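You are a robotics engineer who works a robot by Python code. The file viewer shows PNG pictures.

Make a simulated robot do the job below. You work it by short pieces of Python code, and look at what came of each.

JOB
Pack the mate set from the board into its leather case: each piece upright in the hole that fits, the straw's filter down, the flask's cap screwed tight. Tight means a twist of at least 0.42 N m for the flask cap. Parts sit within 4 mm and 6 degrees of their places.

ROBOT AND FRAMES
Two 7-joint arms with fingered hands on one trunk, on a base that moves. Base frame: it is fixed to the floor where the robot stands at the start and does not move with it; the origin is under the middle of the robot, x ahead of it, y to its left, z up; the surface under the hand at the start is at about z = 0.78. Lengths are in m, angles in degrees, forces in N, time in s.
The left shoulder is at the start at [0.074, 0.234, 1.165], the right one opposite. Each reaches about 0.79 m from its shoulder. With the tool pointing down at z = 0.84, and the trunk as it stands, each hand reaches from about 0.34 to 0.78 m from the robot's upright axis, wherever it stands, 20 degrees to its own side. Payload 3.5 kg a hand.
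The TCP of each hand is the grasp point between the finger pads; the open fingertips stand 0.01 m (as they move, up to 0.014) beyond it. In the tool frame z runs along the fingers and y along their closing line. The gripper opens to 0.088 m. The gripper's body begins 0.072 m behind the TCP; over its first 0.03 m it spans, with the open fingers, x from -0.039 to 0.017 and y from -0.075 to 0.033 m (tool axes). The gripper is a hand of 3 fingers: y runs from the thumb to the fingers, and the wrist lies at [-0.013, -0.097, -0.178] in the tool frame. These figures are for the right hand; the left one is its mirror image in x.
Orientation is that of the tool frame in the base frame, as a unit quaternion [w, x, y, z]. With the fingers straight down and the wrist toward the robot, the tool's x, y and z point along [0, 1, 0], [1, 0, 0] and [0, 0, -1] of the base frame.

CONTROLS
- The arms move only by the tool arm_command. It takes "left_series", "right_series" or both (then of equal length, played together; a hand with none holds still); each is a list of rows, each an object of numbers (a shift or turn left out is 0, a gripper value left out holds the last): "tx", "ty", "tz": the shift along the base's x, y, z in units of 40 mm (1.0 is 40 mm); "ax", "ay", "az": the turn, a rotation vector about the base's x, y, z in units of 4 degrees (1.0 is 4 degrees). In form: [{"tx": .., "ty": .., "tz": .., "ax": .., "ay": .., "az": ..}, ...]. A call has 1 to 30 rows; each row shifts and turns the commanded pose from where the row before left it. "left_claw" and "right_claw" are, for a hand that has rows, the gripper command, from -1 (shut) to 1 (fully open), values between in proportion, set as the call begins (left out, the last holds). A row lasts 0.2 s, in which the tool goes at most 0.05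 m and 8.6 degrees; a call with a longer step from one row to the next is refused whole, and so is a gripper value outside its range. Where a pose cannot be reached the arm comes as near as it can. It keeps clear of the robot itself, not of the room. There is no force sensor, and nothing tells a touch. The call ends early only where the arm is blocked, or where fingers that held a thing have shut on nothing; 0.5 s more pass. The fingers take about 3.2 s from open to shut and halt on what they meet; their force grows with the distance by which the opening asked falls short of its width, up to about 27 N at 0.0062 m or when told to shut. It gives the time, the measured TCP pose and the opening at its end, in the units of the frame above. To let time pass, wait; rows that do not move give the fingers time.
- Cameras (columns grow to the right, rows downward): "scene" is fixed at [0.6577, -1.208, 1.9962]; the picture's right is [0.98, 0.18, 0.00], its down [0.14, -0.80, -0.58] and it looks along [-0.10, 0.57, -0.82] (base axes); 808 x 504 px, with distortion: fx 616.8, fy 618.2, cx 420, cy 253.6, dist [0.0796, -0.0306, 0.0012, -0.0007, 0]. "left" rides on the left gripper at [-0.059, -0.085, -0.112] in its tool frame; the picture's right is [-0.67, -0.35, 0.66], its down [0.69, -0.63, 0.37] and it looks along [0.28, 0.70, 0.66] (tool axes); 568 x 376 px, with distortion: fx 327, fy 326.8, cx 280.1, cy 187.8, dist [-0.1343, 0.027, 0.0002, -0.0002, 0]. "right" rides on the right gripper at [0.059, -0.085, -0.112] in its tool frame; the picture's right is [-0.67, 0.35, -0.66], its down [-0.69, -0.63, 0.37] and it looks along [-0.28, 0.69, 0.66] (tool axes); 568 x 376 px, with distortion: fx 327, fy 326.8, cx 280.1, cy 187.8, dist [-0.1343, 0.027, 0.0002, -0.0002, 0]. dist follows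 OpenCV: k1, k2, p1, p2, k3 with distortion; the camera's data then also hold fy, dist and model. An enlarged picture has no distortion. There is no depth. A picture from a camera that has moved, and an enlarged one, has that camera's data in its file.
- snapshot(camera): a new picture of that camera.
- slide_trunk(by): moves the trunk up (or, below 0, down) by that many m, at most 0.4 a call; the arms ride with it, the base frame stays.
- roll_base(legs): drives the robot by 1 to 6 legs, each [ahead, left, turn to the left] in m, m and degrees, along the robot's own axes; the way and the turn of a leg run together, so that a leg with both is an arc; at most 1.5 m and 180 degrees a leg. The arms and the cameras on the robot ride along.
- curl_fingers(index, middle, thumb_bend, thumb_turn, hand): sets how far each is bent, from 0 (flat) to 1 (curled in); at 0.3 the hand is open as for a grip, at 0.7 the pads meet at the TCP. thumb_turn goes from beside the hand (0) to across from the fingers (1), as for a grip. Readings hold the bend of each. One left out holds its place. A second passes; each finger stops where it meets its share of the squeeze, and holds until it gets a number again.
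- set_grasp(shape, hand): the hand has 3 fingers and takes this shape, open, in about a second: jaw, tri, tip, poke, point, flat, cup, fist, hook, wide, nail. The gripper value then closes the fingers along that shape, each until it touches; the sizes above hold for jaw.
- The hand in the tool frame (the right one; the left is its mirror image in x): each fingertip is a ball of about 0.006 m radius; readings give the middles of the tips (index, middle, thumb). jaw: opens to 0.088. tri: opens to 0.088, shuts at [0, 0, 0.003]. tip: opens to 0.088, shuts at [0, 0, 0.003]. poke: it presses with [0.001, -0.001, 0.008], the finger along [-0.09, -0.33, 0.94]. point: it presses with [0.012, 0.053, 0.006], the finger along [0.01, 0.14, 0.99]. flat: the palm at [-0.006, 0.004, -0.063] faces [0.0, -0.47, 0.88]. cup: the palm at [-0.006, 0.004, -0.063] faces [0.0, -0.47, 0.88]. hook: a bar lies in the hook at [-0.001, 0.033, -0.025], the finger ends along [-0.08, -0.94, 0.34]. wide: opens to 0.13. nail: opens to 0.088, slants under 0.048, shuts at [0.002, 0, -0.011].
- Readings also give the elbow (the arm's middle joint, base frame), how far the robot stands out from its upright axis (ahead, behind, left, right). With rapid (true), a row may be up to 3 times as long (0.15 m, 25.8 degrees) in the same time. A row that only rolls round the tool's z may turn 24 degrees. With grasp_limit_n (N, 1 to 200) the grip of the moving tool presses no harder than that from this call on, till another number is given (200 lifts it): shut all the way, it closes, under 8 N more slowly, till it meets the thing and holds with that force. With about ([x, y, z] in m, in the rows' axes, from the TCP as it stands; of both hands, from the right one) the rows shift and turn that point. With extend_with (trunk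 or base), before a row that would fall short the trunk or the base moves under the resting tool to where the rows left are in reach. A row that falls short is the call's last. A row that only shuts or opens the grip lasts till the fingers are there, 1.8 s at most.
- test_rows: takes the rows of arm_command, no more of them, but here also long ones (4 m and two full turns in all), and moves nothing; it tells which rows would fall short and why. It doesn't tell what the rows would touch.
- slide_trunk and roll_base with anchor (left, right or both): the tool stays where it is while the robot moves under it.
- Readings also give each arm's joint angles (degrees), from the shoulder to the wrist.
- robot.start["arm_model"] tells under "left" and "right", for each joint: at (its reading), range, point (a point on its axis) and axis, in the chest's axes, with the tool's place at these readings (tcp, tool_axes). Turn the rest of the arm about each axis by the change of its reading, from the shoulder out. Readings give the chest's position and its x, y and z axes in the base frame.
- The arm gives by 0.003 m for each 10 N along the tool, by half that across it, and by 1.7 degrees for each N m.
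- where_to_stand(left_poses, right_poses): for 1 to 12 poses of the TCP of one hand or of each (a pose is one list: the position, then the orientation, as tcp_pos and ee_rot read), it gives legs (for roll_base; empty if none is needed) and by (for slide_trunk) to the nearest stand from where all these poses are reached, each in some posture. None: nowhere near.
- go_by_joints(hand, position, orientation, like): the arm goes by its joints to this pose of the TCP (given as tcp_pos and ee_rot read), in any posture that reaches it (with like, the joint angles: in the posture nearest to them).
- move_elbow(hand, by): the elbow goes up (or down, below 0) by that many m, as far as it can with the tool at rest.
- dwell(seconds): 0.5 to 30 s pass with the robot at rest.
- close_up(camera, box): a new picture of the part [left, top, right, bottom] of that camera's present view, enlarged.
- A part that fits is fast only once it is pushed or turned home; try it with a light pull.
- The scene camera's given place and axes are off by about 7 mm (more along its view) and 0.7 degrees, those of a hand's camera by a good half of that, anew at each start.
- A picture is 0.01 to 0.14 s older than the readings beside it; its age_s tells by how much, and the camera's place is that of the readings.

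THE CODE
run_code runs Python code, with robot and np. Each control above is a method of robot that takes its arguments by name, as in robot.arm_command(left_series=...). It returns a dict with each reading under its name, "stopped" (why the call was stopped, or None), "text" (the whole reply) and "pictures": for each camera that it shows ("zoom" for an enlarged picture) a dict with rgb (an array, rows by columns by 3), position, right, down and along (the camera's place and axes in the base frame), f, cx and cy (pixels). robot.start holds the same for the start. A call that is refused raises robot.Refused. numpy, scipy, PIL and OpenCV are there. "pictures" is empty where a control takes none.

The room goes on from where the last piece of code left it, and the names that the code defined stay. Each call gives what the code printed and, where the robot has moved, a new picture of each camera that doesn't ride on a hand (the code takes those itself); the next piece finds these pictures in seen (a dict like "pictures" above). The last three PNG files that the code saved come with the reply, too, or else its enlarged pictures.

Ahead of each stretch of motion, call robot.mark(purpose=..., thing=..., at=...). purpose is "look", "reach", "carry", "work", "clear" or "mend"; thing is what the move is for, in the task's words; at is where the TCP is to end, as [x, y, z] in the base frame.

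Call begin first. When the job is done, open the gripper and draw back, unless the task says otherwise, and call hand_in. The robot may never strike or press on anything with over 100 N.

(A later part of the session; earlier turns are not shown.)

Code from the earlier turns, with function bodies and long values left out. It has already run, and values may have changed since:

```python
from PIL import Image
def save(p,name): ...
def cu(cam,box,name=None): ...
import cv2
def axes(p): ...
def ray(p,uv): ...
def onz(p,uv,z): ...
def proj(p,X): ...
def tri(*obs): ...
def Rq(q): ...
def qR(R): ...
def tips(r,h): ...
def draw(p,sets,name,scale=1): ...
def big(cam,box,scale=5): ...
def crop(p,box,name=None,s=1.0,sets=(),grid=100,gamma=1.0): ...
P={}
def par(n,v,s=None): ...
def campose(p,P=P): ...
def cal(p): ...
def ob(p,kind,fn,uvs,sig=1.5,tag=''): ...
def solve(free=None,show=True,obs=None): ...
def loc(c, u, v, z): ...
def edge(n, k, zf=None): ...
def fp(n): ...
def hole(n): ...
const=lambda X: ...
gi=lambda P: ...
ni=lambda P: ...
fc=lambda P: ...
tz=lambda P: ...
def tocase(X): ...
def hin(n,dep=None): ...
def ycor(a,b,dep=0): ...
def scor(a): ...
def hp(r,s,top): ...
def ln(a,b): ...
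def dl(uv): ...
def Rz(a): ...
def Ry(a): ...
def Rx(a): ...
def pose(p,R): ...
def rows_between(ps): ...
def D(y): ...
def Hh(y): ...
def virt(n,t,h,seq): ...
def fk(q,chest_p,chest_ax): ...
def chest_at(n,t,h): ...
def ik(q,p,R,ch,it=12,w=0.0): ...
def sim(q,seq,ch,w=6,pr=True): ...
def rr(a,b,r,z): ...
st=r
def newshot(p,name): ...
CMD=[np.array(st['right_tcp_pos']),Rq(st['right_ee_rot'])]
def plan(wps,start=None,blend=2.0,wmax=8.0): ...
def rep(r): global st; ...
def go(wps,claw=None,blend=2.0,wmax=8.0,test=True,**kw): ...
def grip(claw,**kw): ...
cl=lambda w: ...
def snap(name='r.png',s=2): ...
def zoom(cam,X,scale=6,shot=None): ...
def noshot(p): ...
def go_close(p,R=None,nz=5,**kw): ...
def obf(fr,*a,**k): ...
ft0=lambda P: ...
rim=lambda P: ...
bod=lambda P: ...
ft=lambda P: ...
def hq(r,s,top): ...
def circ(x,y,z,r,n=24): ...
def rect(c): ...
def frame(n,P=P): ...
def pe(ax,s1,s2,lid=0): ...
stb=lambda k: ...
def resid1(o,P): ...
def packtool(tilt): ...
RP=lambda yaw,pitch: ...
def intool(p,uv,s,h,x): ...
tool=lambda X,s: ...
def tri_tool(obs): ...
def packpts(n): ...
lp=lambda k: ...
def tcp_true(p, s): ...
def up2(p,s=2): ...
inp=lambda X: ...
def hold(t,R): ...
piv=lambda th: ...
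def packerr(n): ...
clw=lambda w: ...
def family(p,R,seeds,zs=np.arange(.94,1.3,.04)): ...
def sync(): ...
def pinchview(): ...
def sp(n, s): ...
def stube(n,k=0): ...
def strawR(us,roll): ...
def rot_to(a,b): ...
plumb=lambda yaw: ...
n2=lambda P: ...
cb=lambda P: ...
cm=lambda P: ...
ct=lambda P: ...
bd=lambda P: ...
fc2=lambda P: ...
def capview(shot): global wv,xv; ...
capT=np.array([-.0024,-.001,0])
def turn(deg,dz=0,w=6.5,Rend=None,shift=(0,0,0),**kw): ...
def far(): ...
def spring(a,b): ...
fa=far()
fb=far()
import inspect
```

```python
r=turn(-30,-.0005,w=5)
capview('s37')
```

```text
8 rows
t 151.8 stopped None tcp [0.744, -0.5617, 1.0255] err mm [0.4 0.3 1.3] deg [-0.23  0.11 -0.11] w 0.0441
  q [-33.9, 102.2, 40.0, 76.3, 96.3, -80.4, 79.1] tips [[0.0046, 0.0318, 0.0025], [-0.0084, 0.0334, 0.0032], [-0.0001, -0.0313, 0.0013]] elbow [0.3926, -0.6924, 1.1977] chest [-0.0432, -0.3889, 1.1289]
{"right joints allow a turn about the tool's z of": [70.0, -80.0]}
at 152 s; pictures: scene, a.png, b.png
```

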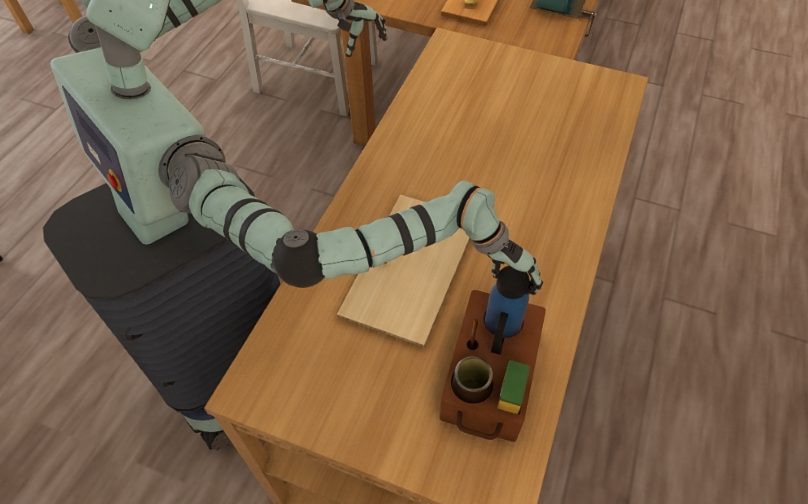

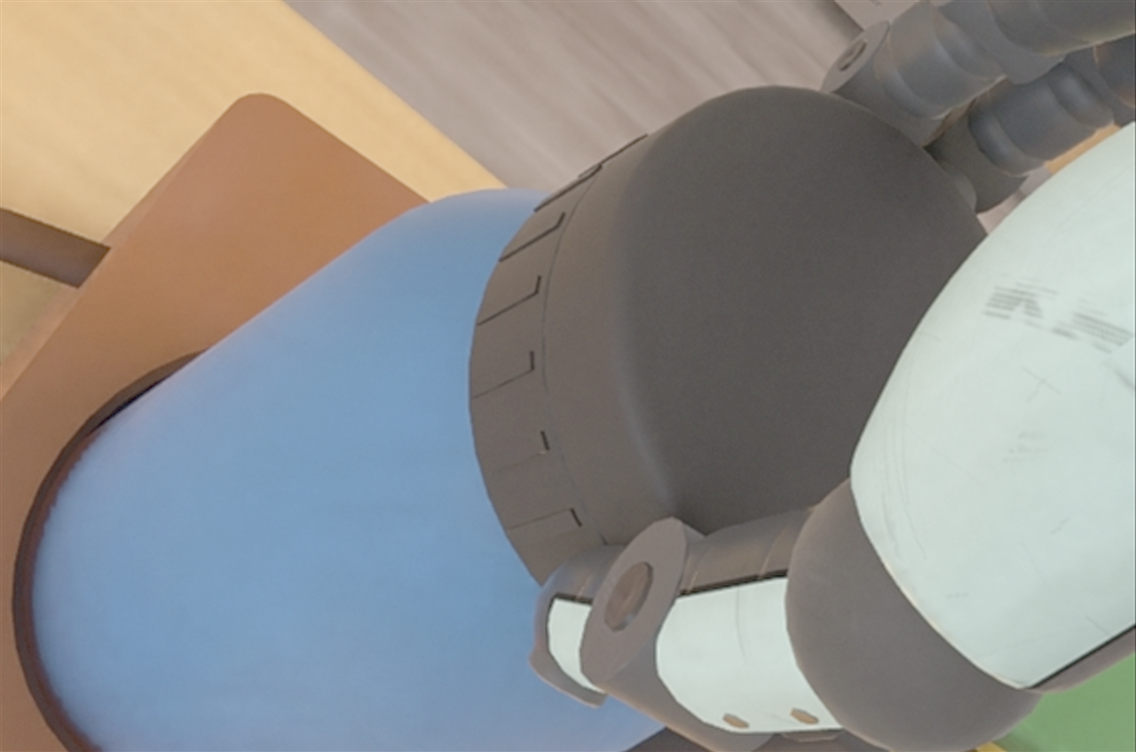

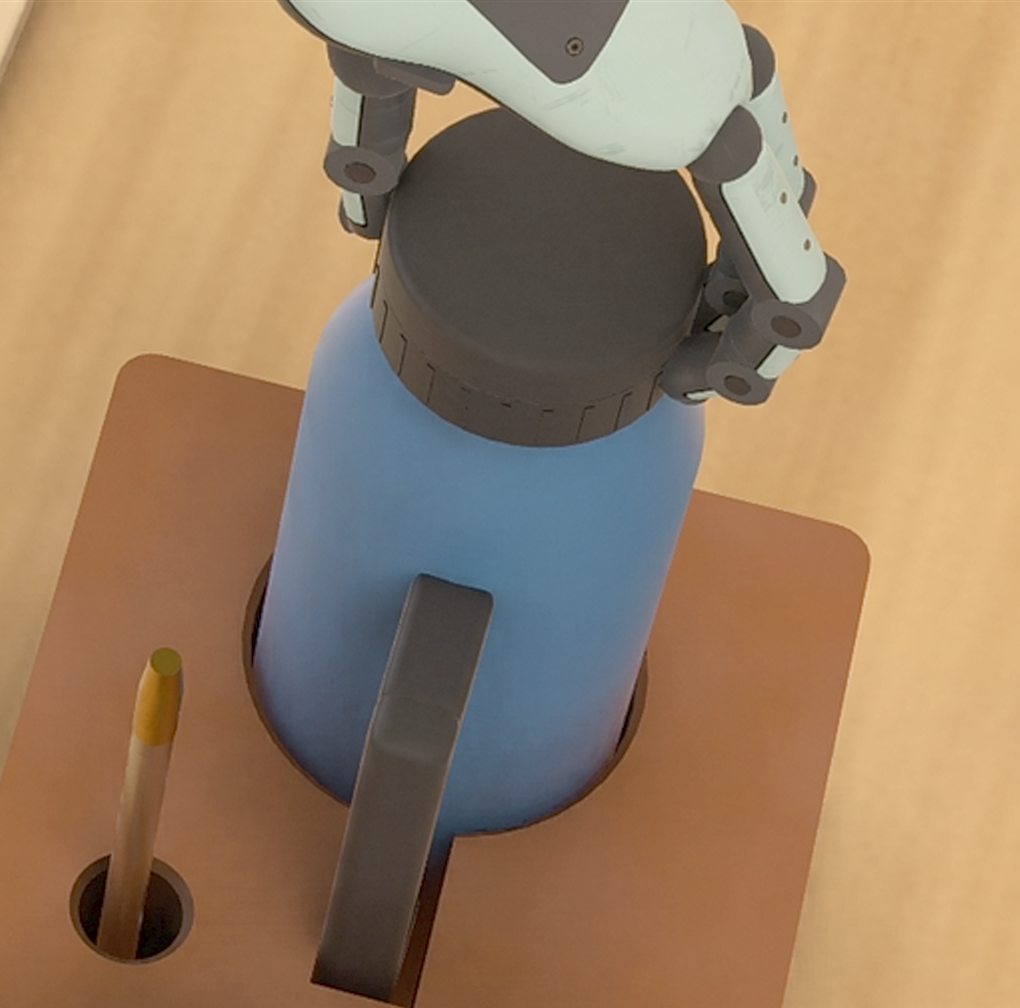

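```python
r=turn(-28,-.0005,w=5)
capview('s38')
```

```text
8 rows
t 153.8 stopped None tcp [0.7458, -0.563, 1.025] err mm [ 1.5 -0.   1.3] deg [-0.05  0.11 -0.23] w 0.0442
  q [-39.2, 115.9, 31.7, 69.2, 107.1, -88.8, 110.4] tips [[0.0046, 0.0318, 0.0025], [-0.0084, 0.0334, 0.0032], [-0.0001, -0.0313, 0.0013]] elbow [0.4094, -0.6411, 1.2372] chest [-0.0433, -0.3889, 1.129]
{"right joints allow a turn about the tool's z of": [40.0, -110.0]}
at 154 s; pictures: scene, a.png, b.png
```

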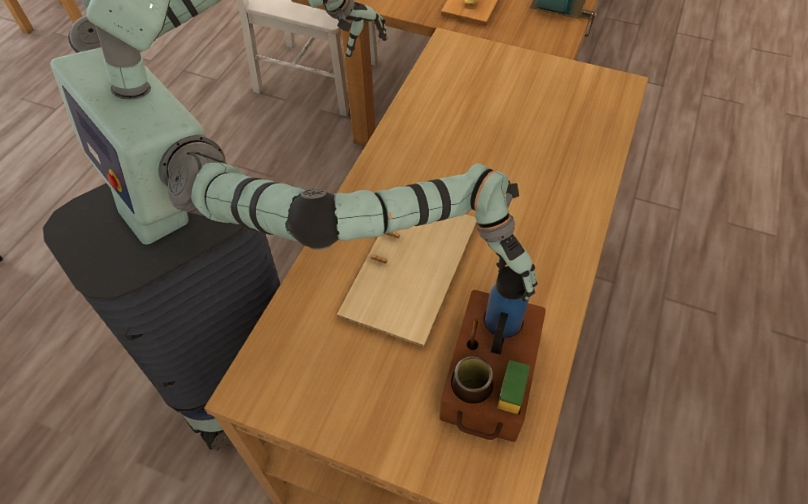

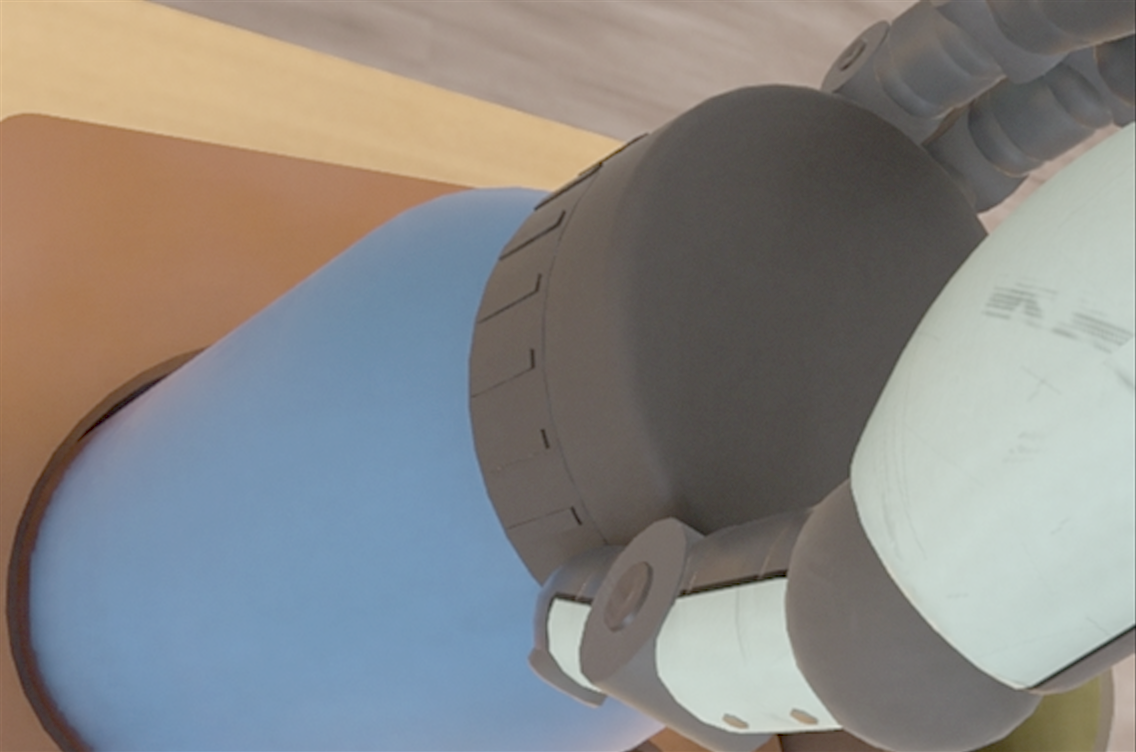

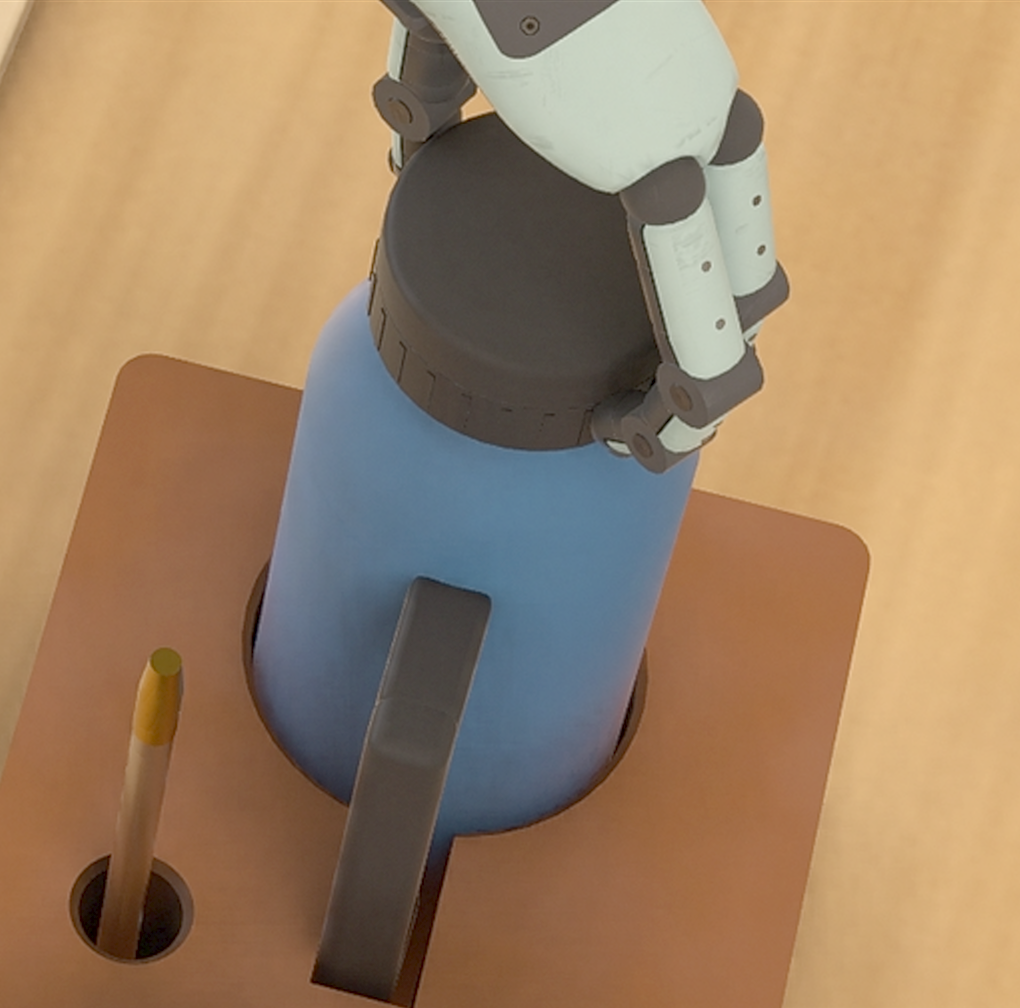

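```python
r=turn(-30,-.0005,w=5)
capview('s39')
```

```text
8 rows
t 155.8 stopped None tcp [0.7455, -0.564, 1.025] err mm [0.9 0.3 1.8] deg [ 0.03 -0.23  0.02] w 0.0435
  q [-55.8, 132.6, 28.5, 49.4, 133.5, -98.6, 130.9] tips [[0.0046, 0.0303, 0.0031], [-0.0099, 0.0324, 0.0046], [0.0009, -0.0308, 0.0018]] elbow [0.4296, -0.5638, 1.243] chest [-0.0444, -0.3885, 1.1298]
{"right joints allow a turn about the tool's z of": [10.0, -140.0]}
at 156 s; pictures: scene, a.png, b.png
```

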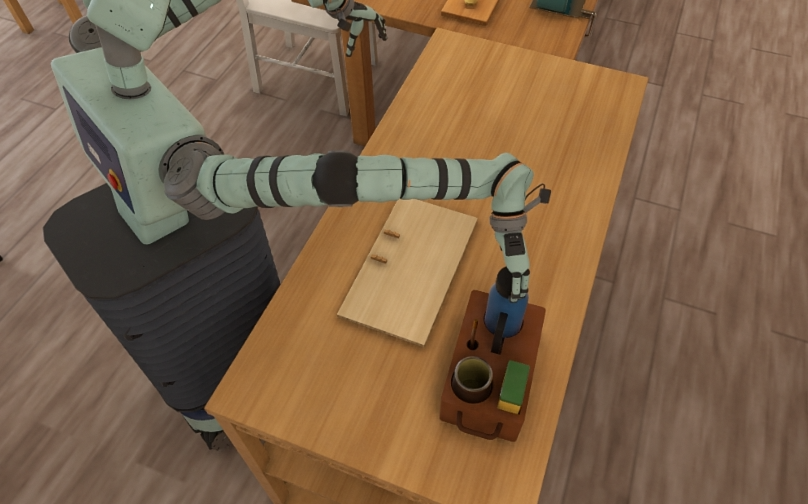

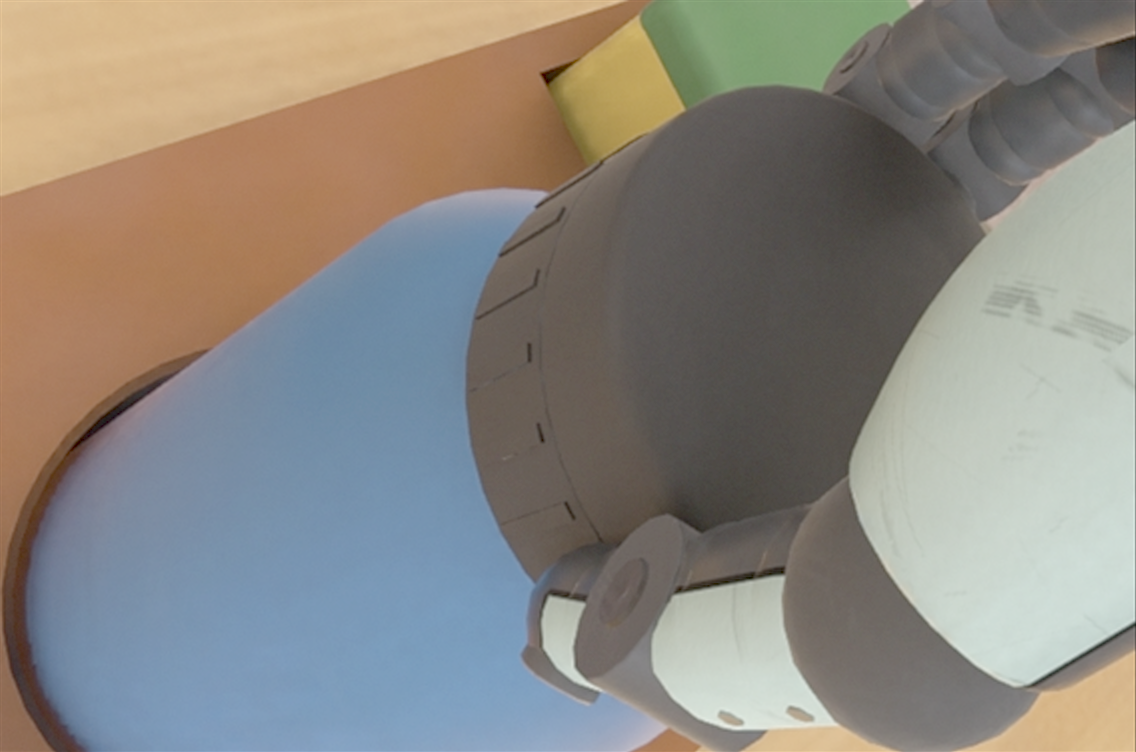

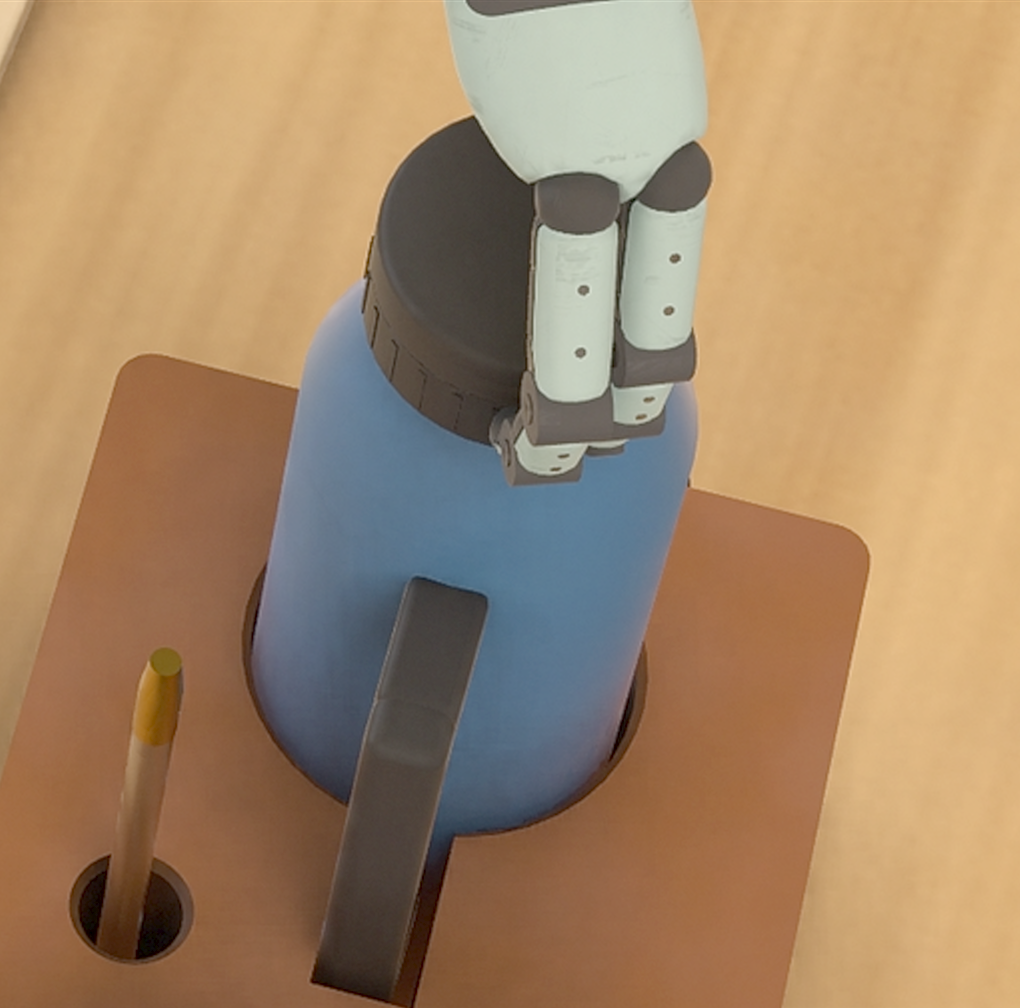

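```python
fa=far(); ha=dict(cu('right',[90,160,348,331]),cam='right')
robot.mark(purpose='work',thing='flask cap',at=CMD[0].tolist())
grip(cl(.074))
fb=far(); hb=dict(cu('right',[90,160,348,331]),cam='right')
try: spring(fa,fb)
except Exception as e: print(e)
capview('s40')
crop(fb,[0,0,568,376],'c.png',1)
print(capT, CMD[0]+CMD[1]@capT)
```

```text
t 157.4 stopped None tcp [0.746, -0.5647, 1.0233] err mm [ 1.4 -0.4  0.1] deg [-0.1  -0.13  0.02] w 0.0745
  q [-55.8, 132.6, 28.4, 49.7, 133.3, -98.5, 131.1] tips [[0.0045, 0.043, 0.0027], [-0.0089, 0.0444, 0.0039], [0.0, -0.0445, 0.0017]] elbow [0.429, -0.5622, 1.2447] chest [-0.0439, -0.3888, 1.1298]
{"right joints allow a turn about the tool's z of": [10.0, -140.0]}
hand yaw change deg [-0.039  0.018  0.183] 80
[-0.0024 -0.001   0.    ] [ 0.742  -0.5641  1.0232]
at 157 s; pictures: scene, a.png, b.png, c.png
```

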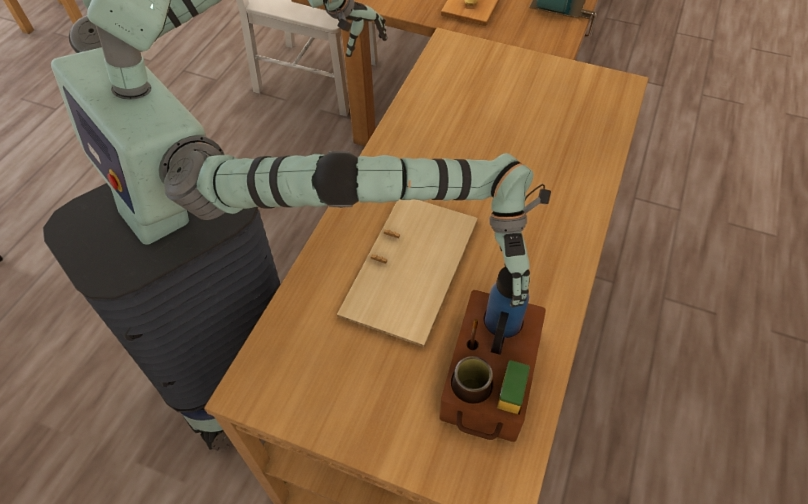

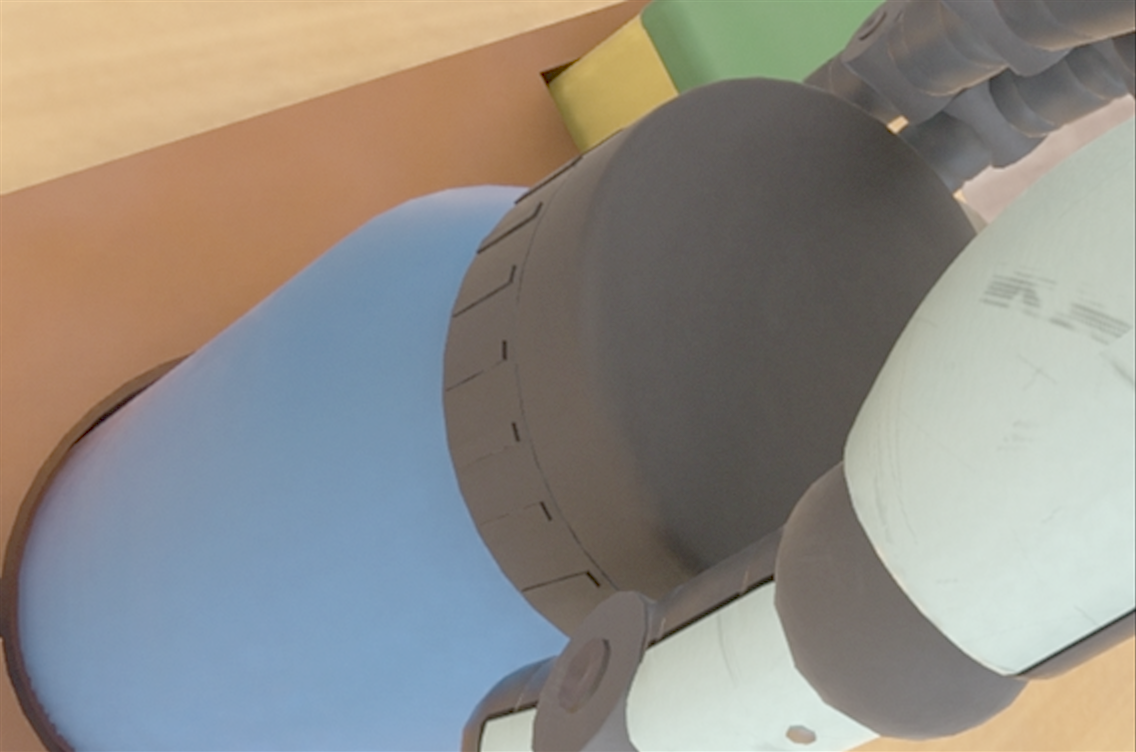

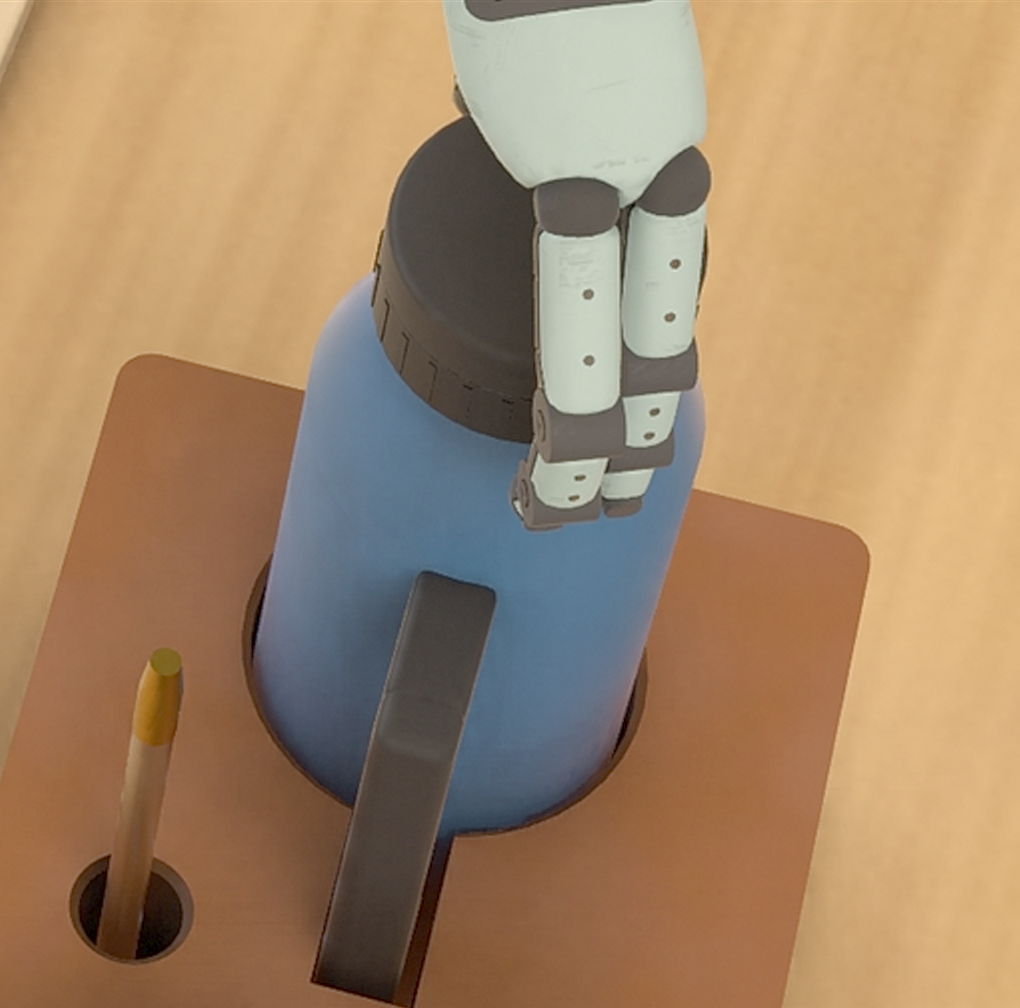

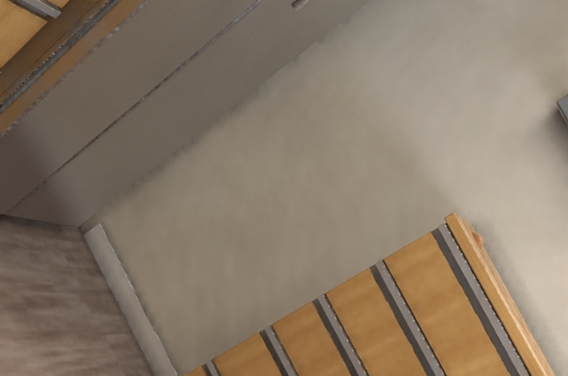

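```python
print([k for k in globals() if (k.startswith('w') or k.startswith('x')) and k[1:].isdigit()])
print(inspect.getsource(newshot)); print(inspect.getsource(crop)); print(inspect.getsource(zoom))
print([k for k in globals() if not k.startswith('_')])
print({k:np.round(v,4) for k,v in P.items()})
w40=wv;x40=xv
```

```text
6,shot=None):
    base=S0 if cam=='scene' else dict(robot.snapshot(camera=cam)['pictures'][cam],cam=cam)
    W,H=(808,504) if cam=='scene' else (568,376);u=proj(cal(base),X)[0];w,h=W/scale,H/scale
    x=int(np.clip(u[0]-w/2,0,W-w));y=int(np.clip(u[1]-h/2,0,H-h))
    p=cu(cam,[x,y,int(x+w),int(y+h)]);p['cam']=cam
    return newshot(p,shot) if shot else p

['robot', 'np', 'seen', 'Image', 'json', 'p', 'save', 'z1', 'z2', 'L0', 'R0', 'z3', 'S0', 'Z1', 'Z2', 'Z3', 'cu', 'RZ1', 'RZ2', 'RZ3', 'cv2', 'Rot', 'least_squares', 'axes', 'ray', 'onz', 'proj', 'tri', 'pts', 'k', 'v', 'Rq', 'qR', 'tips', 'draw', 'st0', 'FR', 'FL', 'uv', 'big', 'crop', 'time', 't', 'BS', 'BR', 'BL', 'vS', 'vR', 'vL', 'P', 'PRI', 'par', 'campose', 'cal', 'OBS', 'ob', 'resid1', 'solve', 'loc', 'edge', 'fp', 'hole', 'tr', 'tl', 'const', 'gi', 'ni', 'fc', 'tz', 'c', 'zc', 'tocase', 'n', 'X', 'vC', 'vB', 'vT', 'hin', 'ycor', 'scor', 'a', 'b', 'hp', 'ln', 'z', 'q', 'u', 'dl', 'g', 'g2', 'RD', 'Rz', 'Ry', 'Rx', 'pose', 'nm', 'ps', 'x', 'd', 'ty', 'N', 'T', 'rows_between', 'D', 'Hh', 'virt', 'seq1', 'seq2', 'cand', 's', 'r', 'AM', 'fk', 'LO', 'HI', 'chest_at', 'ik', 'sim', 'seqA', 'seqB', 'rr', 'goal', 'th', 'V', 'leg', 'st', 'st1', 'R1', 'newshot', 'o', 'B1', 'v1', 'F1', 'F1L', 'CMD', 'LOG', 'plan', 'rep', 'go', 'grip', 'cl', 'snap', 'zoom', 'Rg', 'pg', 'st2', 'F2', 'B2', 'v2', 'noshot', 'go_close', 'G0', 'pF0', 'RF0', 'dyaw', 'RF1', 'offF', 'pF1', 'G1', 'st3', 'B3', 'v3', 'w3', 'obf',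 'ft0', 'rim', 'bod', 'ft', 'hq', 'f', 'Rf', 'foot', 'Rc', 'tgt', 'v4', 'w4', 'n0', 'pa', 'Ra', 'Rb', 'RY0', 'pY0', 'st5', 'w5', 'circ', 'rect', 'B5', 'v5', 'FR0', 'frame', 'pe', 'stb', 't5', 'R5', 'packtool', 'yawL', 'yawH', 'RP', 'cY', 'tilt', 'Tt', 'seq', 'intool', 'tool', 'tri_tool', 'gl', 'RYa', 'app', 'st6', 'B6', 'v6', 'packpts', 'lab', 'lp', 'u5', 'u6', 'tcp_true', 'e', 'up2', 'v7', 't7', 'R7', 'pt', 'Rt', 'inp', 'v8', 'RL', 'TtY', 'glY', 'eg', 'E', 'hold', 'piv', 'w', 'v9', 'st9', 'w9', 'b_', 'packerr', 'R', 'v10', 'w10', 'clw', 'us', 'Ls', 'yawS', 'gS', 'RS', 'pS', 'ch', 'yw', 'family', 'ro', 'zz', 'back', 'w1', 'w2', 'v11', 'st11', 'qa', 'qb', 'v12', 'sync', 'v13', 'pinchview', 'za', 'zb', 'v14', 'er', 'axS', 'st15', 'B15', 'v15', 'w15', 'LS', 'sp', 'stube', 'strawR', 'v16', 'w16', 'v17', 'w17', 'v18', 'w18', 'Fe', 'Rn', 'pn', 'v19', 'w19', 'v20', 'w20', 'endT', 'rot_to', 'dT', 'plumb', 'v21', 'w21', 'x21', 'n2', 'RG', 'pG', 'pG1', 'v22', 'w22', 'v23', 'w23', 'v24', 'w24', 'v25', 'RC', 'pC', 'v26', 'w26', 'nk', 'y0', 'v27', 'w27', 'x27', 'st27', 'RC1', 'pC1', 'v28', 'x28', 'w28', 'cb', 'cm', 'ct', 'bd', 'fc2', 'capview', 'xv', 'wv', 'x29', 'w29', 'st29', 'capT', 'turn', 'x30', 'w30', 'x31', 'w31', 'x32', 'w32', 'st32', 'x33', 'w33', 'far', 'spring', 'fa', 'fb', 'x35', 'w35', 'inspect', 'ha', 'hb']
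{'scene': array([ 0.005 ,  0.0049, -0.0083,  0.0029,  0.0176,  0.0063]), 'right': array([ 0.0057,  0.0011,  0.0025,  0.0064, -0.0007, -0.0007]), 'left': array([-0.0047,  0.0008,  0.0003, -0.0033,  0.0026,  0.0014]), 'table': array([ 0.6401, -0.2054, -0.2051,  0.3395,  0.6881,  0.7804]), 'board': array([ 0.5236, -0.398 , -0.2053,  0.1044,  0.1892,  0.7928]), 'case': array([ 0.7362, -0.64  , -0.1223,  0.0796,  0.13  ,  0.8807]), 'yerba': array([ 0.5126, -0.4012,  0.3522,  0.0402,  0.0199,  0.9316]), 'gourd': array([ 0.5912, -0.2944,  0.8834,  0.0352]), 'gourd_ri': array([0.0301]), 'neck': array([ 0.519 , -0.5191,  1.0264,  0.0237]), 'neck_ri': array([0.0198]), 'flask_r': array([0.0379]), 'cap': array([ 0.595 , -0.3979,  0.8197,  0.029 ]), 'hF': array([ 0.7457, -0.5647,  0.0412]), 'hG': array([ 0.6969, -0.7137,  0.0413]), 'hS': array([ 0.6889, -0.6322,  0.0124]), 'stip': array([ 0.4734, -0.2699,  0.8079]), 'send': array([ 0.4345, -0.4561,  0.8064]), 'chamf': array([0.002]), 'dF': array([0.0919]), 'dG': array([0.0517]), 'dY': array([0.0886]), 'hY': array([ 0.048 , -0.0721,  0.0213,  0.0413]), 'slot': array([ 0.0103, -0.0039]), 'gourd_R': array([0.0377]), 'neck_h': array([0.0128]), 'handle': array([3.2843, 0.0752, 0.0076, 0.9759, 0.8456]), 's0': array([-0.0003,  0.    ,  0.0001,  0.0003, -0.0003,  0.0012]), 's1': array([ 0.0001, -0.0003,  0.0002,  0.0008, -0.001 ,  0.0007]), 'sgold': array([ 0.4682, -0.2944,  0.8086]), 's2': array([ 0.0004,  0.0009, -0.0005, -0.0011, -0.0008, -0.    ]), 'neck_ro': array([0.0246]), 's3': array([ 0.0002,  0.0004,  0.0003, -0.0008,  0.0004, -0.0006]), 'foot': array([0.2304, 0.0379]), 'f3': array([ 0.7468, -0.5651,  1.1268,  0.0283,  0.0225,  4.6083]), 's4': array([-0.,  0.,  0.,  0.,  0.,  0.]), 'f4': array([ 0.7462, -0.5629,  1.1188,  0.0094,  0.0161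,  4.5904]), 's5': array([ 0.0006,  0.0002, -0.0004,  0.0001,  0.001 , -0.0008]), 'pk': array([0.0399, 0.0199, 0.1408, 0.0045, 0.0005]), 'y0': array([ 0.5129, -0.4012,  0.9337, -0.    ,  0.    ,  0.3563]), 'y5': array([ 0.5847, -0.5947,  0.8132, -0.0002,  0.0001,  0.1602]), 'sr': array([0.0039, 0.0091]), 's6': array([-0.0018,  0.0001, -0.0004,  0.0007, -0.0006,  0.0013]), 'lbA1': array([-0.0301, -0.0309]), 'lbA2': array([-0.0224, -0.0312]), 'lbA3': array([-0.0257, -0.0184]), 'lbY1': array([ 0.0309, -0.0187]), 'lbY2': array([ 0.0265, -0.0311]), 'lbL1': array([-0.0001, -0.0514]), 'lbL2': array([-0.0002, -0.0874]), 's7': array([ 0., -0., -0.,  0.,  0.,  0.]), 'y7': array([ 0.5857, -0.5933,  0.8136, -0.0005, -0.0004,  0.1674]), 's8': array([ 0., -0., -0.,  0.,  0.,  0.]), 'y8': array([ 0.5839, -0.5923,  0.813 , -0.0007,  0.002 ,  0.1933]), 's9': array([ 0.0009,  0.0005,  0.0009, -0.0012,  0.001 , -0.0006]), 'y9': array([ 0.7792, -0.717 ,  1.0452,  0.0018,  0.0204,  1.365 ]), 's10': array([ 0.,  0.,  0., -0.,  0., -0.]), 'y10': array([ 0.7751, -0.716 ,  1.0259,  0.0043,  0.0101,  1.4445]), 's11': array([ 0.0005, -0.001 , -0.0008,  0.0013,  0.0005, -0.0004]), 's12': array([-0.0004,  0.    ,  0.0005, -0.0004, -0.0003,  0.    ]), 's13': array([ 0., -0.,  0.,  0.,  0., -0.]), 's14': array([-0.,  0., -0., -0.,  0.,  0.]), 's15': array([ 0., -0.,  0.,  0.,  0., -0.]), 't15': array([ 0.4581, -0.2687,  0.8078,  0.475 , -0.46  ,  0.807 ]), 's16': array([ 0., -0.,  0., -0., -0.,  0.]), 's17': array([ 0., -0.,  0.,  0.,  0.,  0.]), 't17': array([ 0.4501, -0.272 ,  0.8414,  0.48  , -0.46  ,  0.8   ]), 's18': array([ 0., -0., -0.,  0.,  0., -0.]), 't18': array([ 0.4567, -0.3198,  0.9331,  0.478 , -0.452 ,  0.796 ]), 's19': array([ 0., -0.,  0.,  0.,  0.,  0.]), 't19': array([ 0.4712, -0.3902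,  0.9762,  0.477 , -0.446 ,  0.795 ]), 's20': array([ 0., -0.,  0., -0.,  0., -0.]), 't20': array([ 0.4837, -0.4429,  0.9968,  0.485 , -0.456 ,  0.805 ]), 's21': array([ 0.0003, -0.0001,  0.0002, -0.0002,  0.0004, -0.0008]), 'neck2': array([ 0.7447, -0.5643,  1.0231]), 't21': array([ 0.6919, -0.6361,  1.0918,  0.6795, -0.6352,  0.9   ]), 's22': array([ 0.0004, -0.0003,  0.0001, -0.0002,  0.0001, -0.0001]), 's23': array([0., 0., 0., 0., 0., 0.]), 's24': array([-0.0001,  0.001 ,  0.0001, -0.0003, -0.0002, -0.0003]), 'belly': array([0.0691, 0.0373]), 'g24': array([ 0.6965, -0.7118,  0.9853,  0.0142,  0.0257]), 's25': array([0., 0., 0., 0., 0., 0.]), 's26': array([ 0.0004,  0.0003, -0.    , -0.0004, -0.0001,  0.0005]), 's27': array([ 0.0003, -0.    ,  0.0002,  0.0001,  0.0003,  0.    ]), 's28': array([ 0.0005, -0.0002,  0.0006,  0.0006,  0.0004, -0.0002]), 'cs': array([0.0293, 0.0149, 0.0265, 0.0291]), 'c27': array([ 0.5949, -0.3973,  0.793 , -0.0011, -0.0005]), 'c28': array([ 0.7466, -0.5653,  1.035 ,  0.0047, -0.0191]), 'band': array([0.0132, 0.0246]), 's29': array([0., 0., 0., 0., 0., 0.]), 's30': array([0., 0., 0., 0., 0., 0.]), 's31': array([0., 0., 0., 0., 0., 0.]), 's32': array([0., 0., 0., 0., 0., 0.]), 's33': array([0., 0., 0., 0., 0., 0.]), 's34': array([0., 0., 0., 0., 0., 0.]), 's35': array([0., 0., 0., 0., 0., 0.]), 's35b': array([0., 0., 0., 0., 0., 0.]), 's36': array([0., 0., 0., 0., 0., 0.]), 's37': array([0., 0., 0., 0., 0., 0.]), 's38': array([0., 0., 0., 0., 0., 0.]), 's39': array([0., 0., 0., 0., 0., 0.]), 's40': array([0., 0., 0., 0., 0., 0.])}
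at 157 s; pictures: none, as the robot has not moved
```

```python
ims=[]
for n in ['w29','w30','w31','w32','w33','w35','w40']:
    p=globals()[n]; a=np.asarray(p['rgb']); print(n,a.shape,round(p['f']),np.round(p['along'],4))
    ims.append((n,a))
sh=ims[-1][1].shape
t=[]
for n,a in ims:
    if a.shape==sh:
        k=sh[1]/1020
        c=np.ascontiguousarray(a[int(80*k):int(640*k),int(280*k):int(740*k)]).astype('uint8')
        c=cv2.resize(c,(460,560))
        cv2.putText(c,n,(5,20),0,.7,(255,0,0),2)
        for y in (340,360,490): cv2.line(c,(0,y),(460,y),(255,255,0),1)
        t.append(c)
while len(t)%4: t.append(np.zeros_like(t[0]))
Image.fromarray(np.vstack([np.hstack(t[i:i+4]) for i in range(0,len(t),4)])).save('a.png')
```

```text
w29 (1008, 1020, 3) 6262 [-0.1014  0.5679 -0.8169]
w30 (1008, 1020, 3) 6262 [-0.1014  0.5679 -0.8169]
w31 (1008, 1020, 3) 6262 [-0.1014  0.5679 -0.8169]
w32 (1008, 1020, 3) 6262 [-0.1014  0.5679 -0.8169]
w33 (1008, 1020, 3) 6262 [-0.1014  0.5679 -0.8169]
w35 (1008, 1020, 3) 6262 [-0.1014  0.5679 -0.8169]
w40 (1008, 1020, 3) 6262 [-0.1014  0.5679 -0.8169]
at 157 s; pictures: a.png
```

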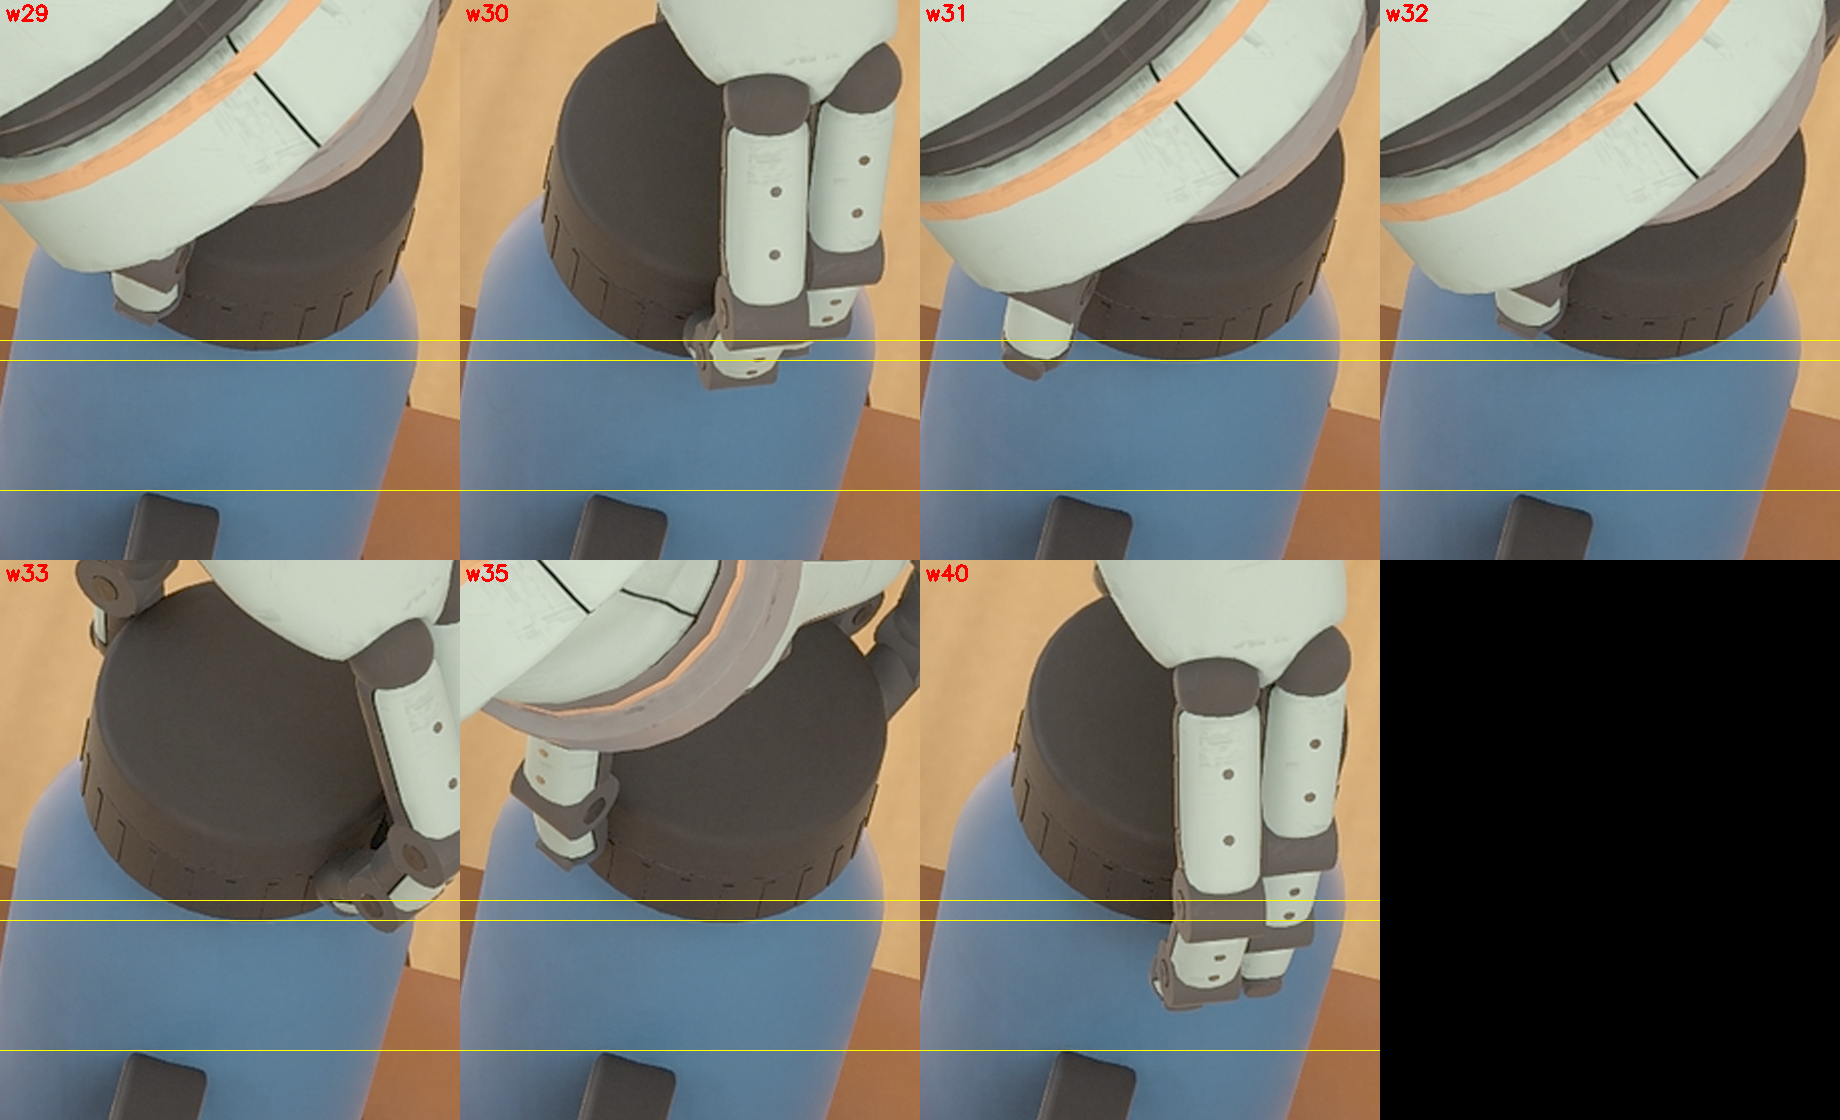

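```python
robot.mark(purpose='work',thing='flask cap',at=[0.742,-0.5616,1.025])
turn(118,.0015,w=8,shift=(.0008,0,0))
grip(-1)
capview('s41');x41,w41=xv,wv
```

```text
17 rows
t 161.1 stopped None tcp [0.7415, -0.5611, 1.0257] err mm [-0.3  0.5  1. ] deg [ 0.11 -0.04 -0.03] w 0.0742
  q [-9.8, 93.7, 29.6, 58.6, 128.7, -81.0, -6.3] tips [[0.0045, 0.043, 0.0027], [-0.0089, 0.0444, 0.0039], [0.0, -0.0445, 0.0017]] elbow [0.4011, -0.6959, 1.1518] chest [-0.044, -0.3899, 1.129]
{"right joints allow a turn about the tool's z of": [130.0, -30.0]}
t 162.8 stopped None tcp [0.7411, -0.5613, 1.0257] err mm [-0.7  0.3  1. ] deg [ 0.15  0.06 -0.28] w 0.0458
  q [-9.9, 93.8, 29.5, 58.7, 128.6, -80.9, -6.0] tips [[0.005, 0.0309, 0.0032], [-0.0101, 0.033, 0.0031], [0.0006, -0.0311, 0.003]] elbow [0.4011, -0.6959, 1.1518] chest [-0.0444, -0.39, 1.129]
{"right joints allow a turn about the tool's z of": [130.0, -30.0]}
at 163 s; pictures: scene, a.png, b.png
```

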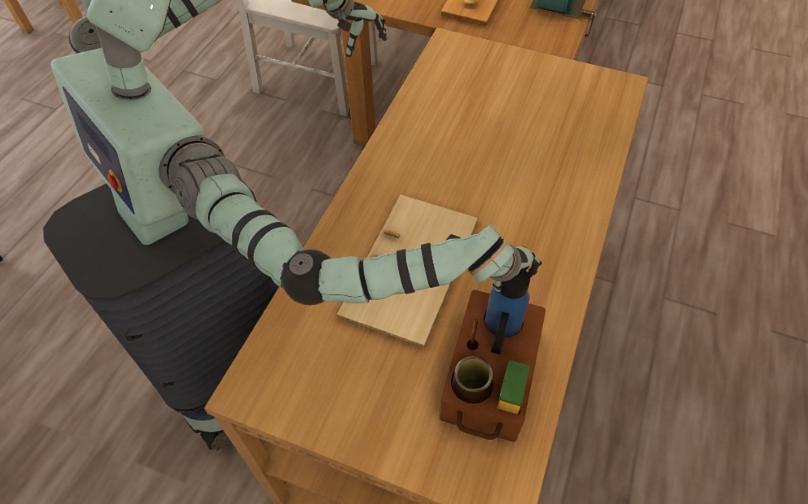

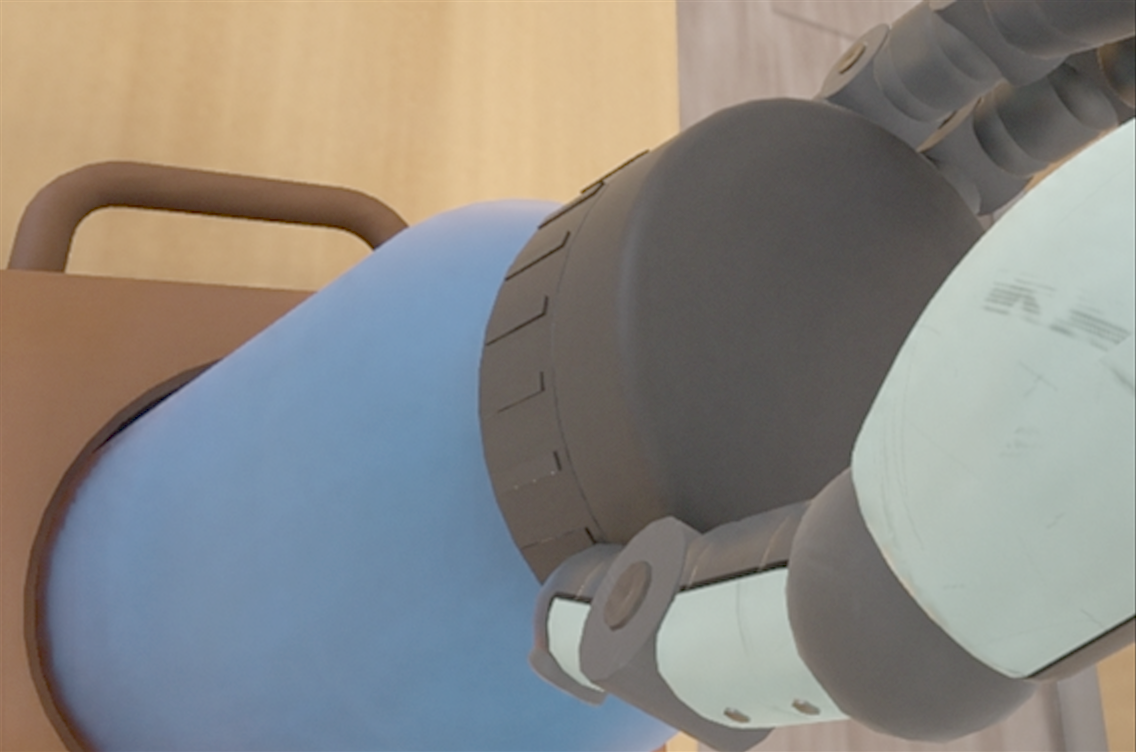

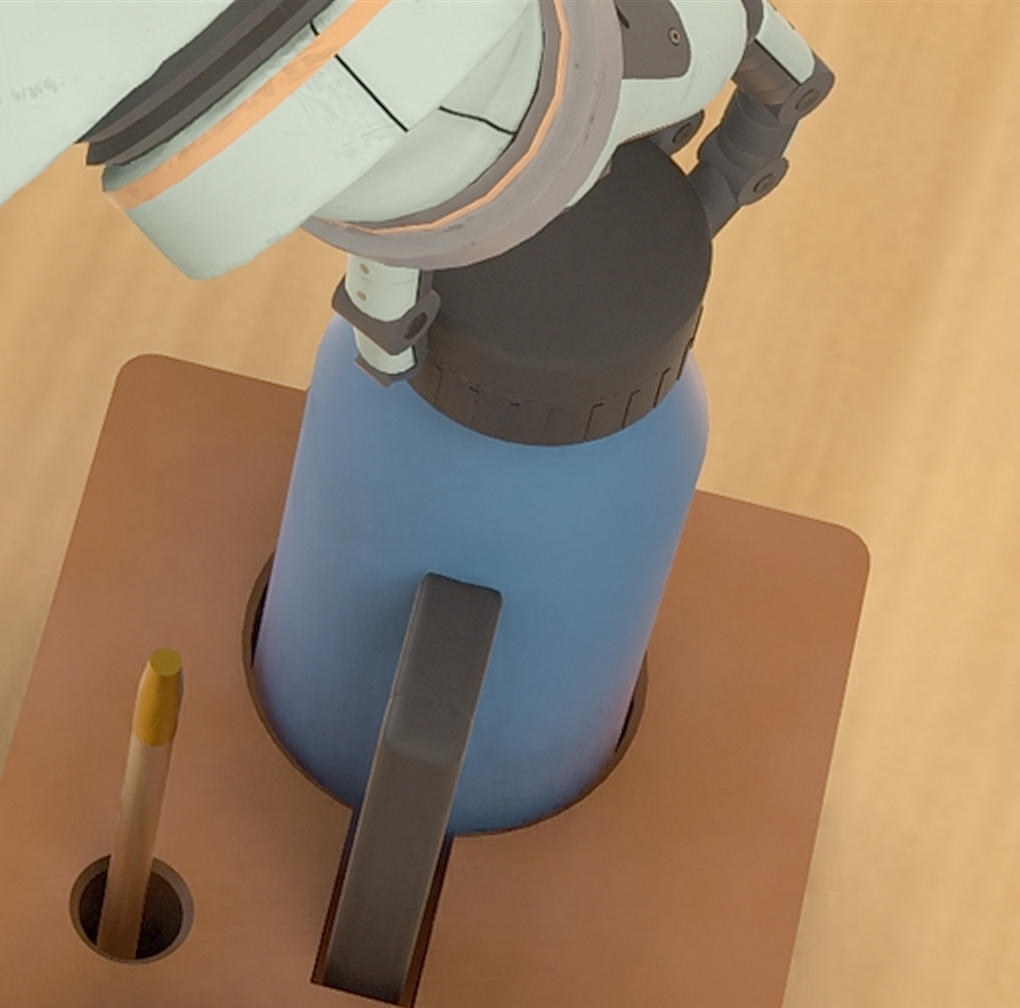

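```python
r=turn(-28,-.0015,w=5)
capview('s42');x42,w42=xv,wv
```

```text
8 rows
t 164.8 stopped None tcp [0.7445, -0.5612, 1.0249] err mm [1.5 0.3 1.7] deg [-0.14 -0.18 -0.07] w 0.0447
  q [-26.7, 94.3, 41.4, 72.4, 106.4, -72.4, 32.9] tips [[0.005, 0.0309, 0.0032], [-0.0101, 0.033, 0.0031], [-0.0007, -0.0306, 0.0037]] elbow [0.3868, -0.7124, 1.1617] chest [-0.0444, -0.3893, 1.1279]
{"right joints allow a turn about the tool's z of": [100.0, -50.0]}
at 165 s; pictures: scene, a.png, b.png
```

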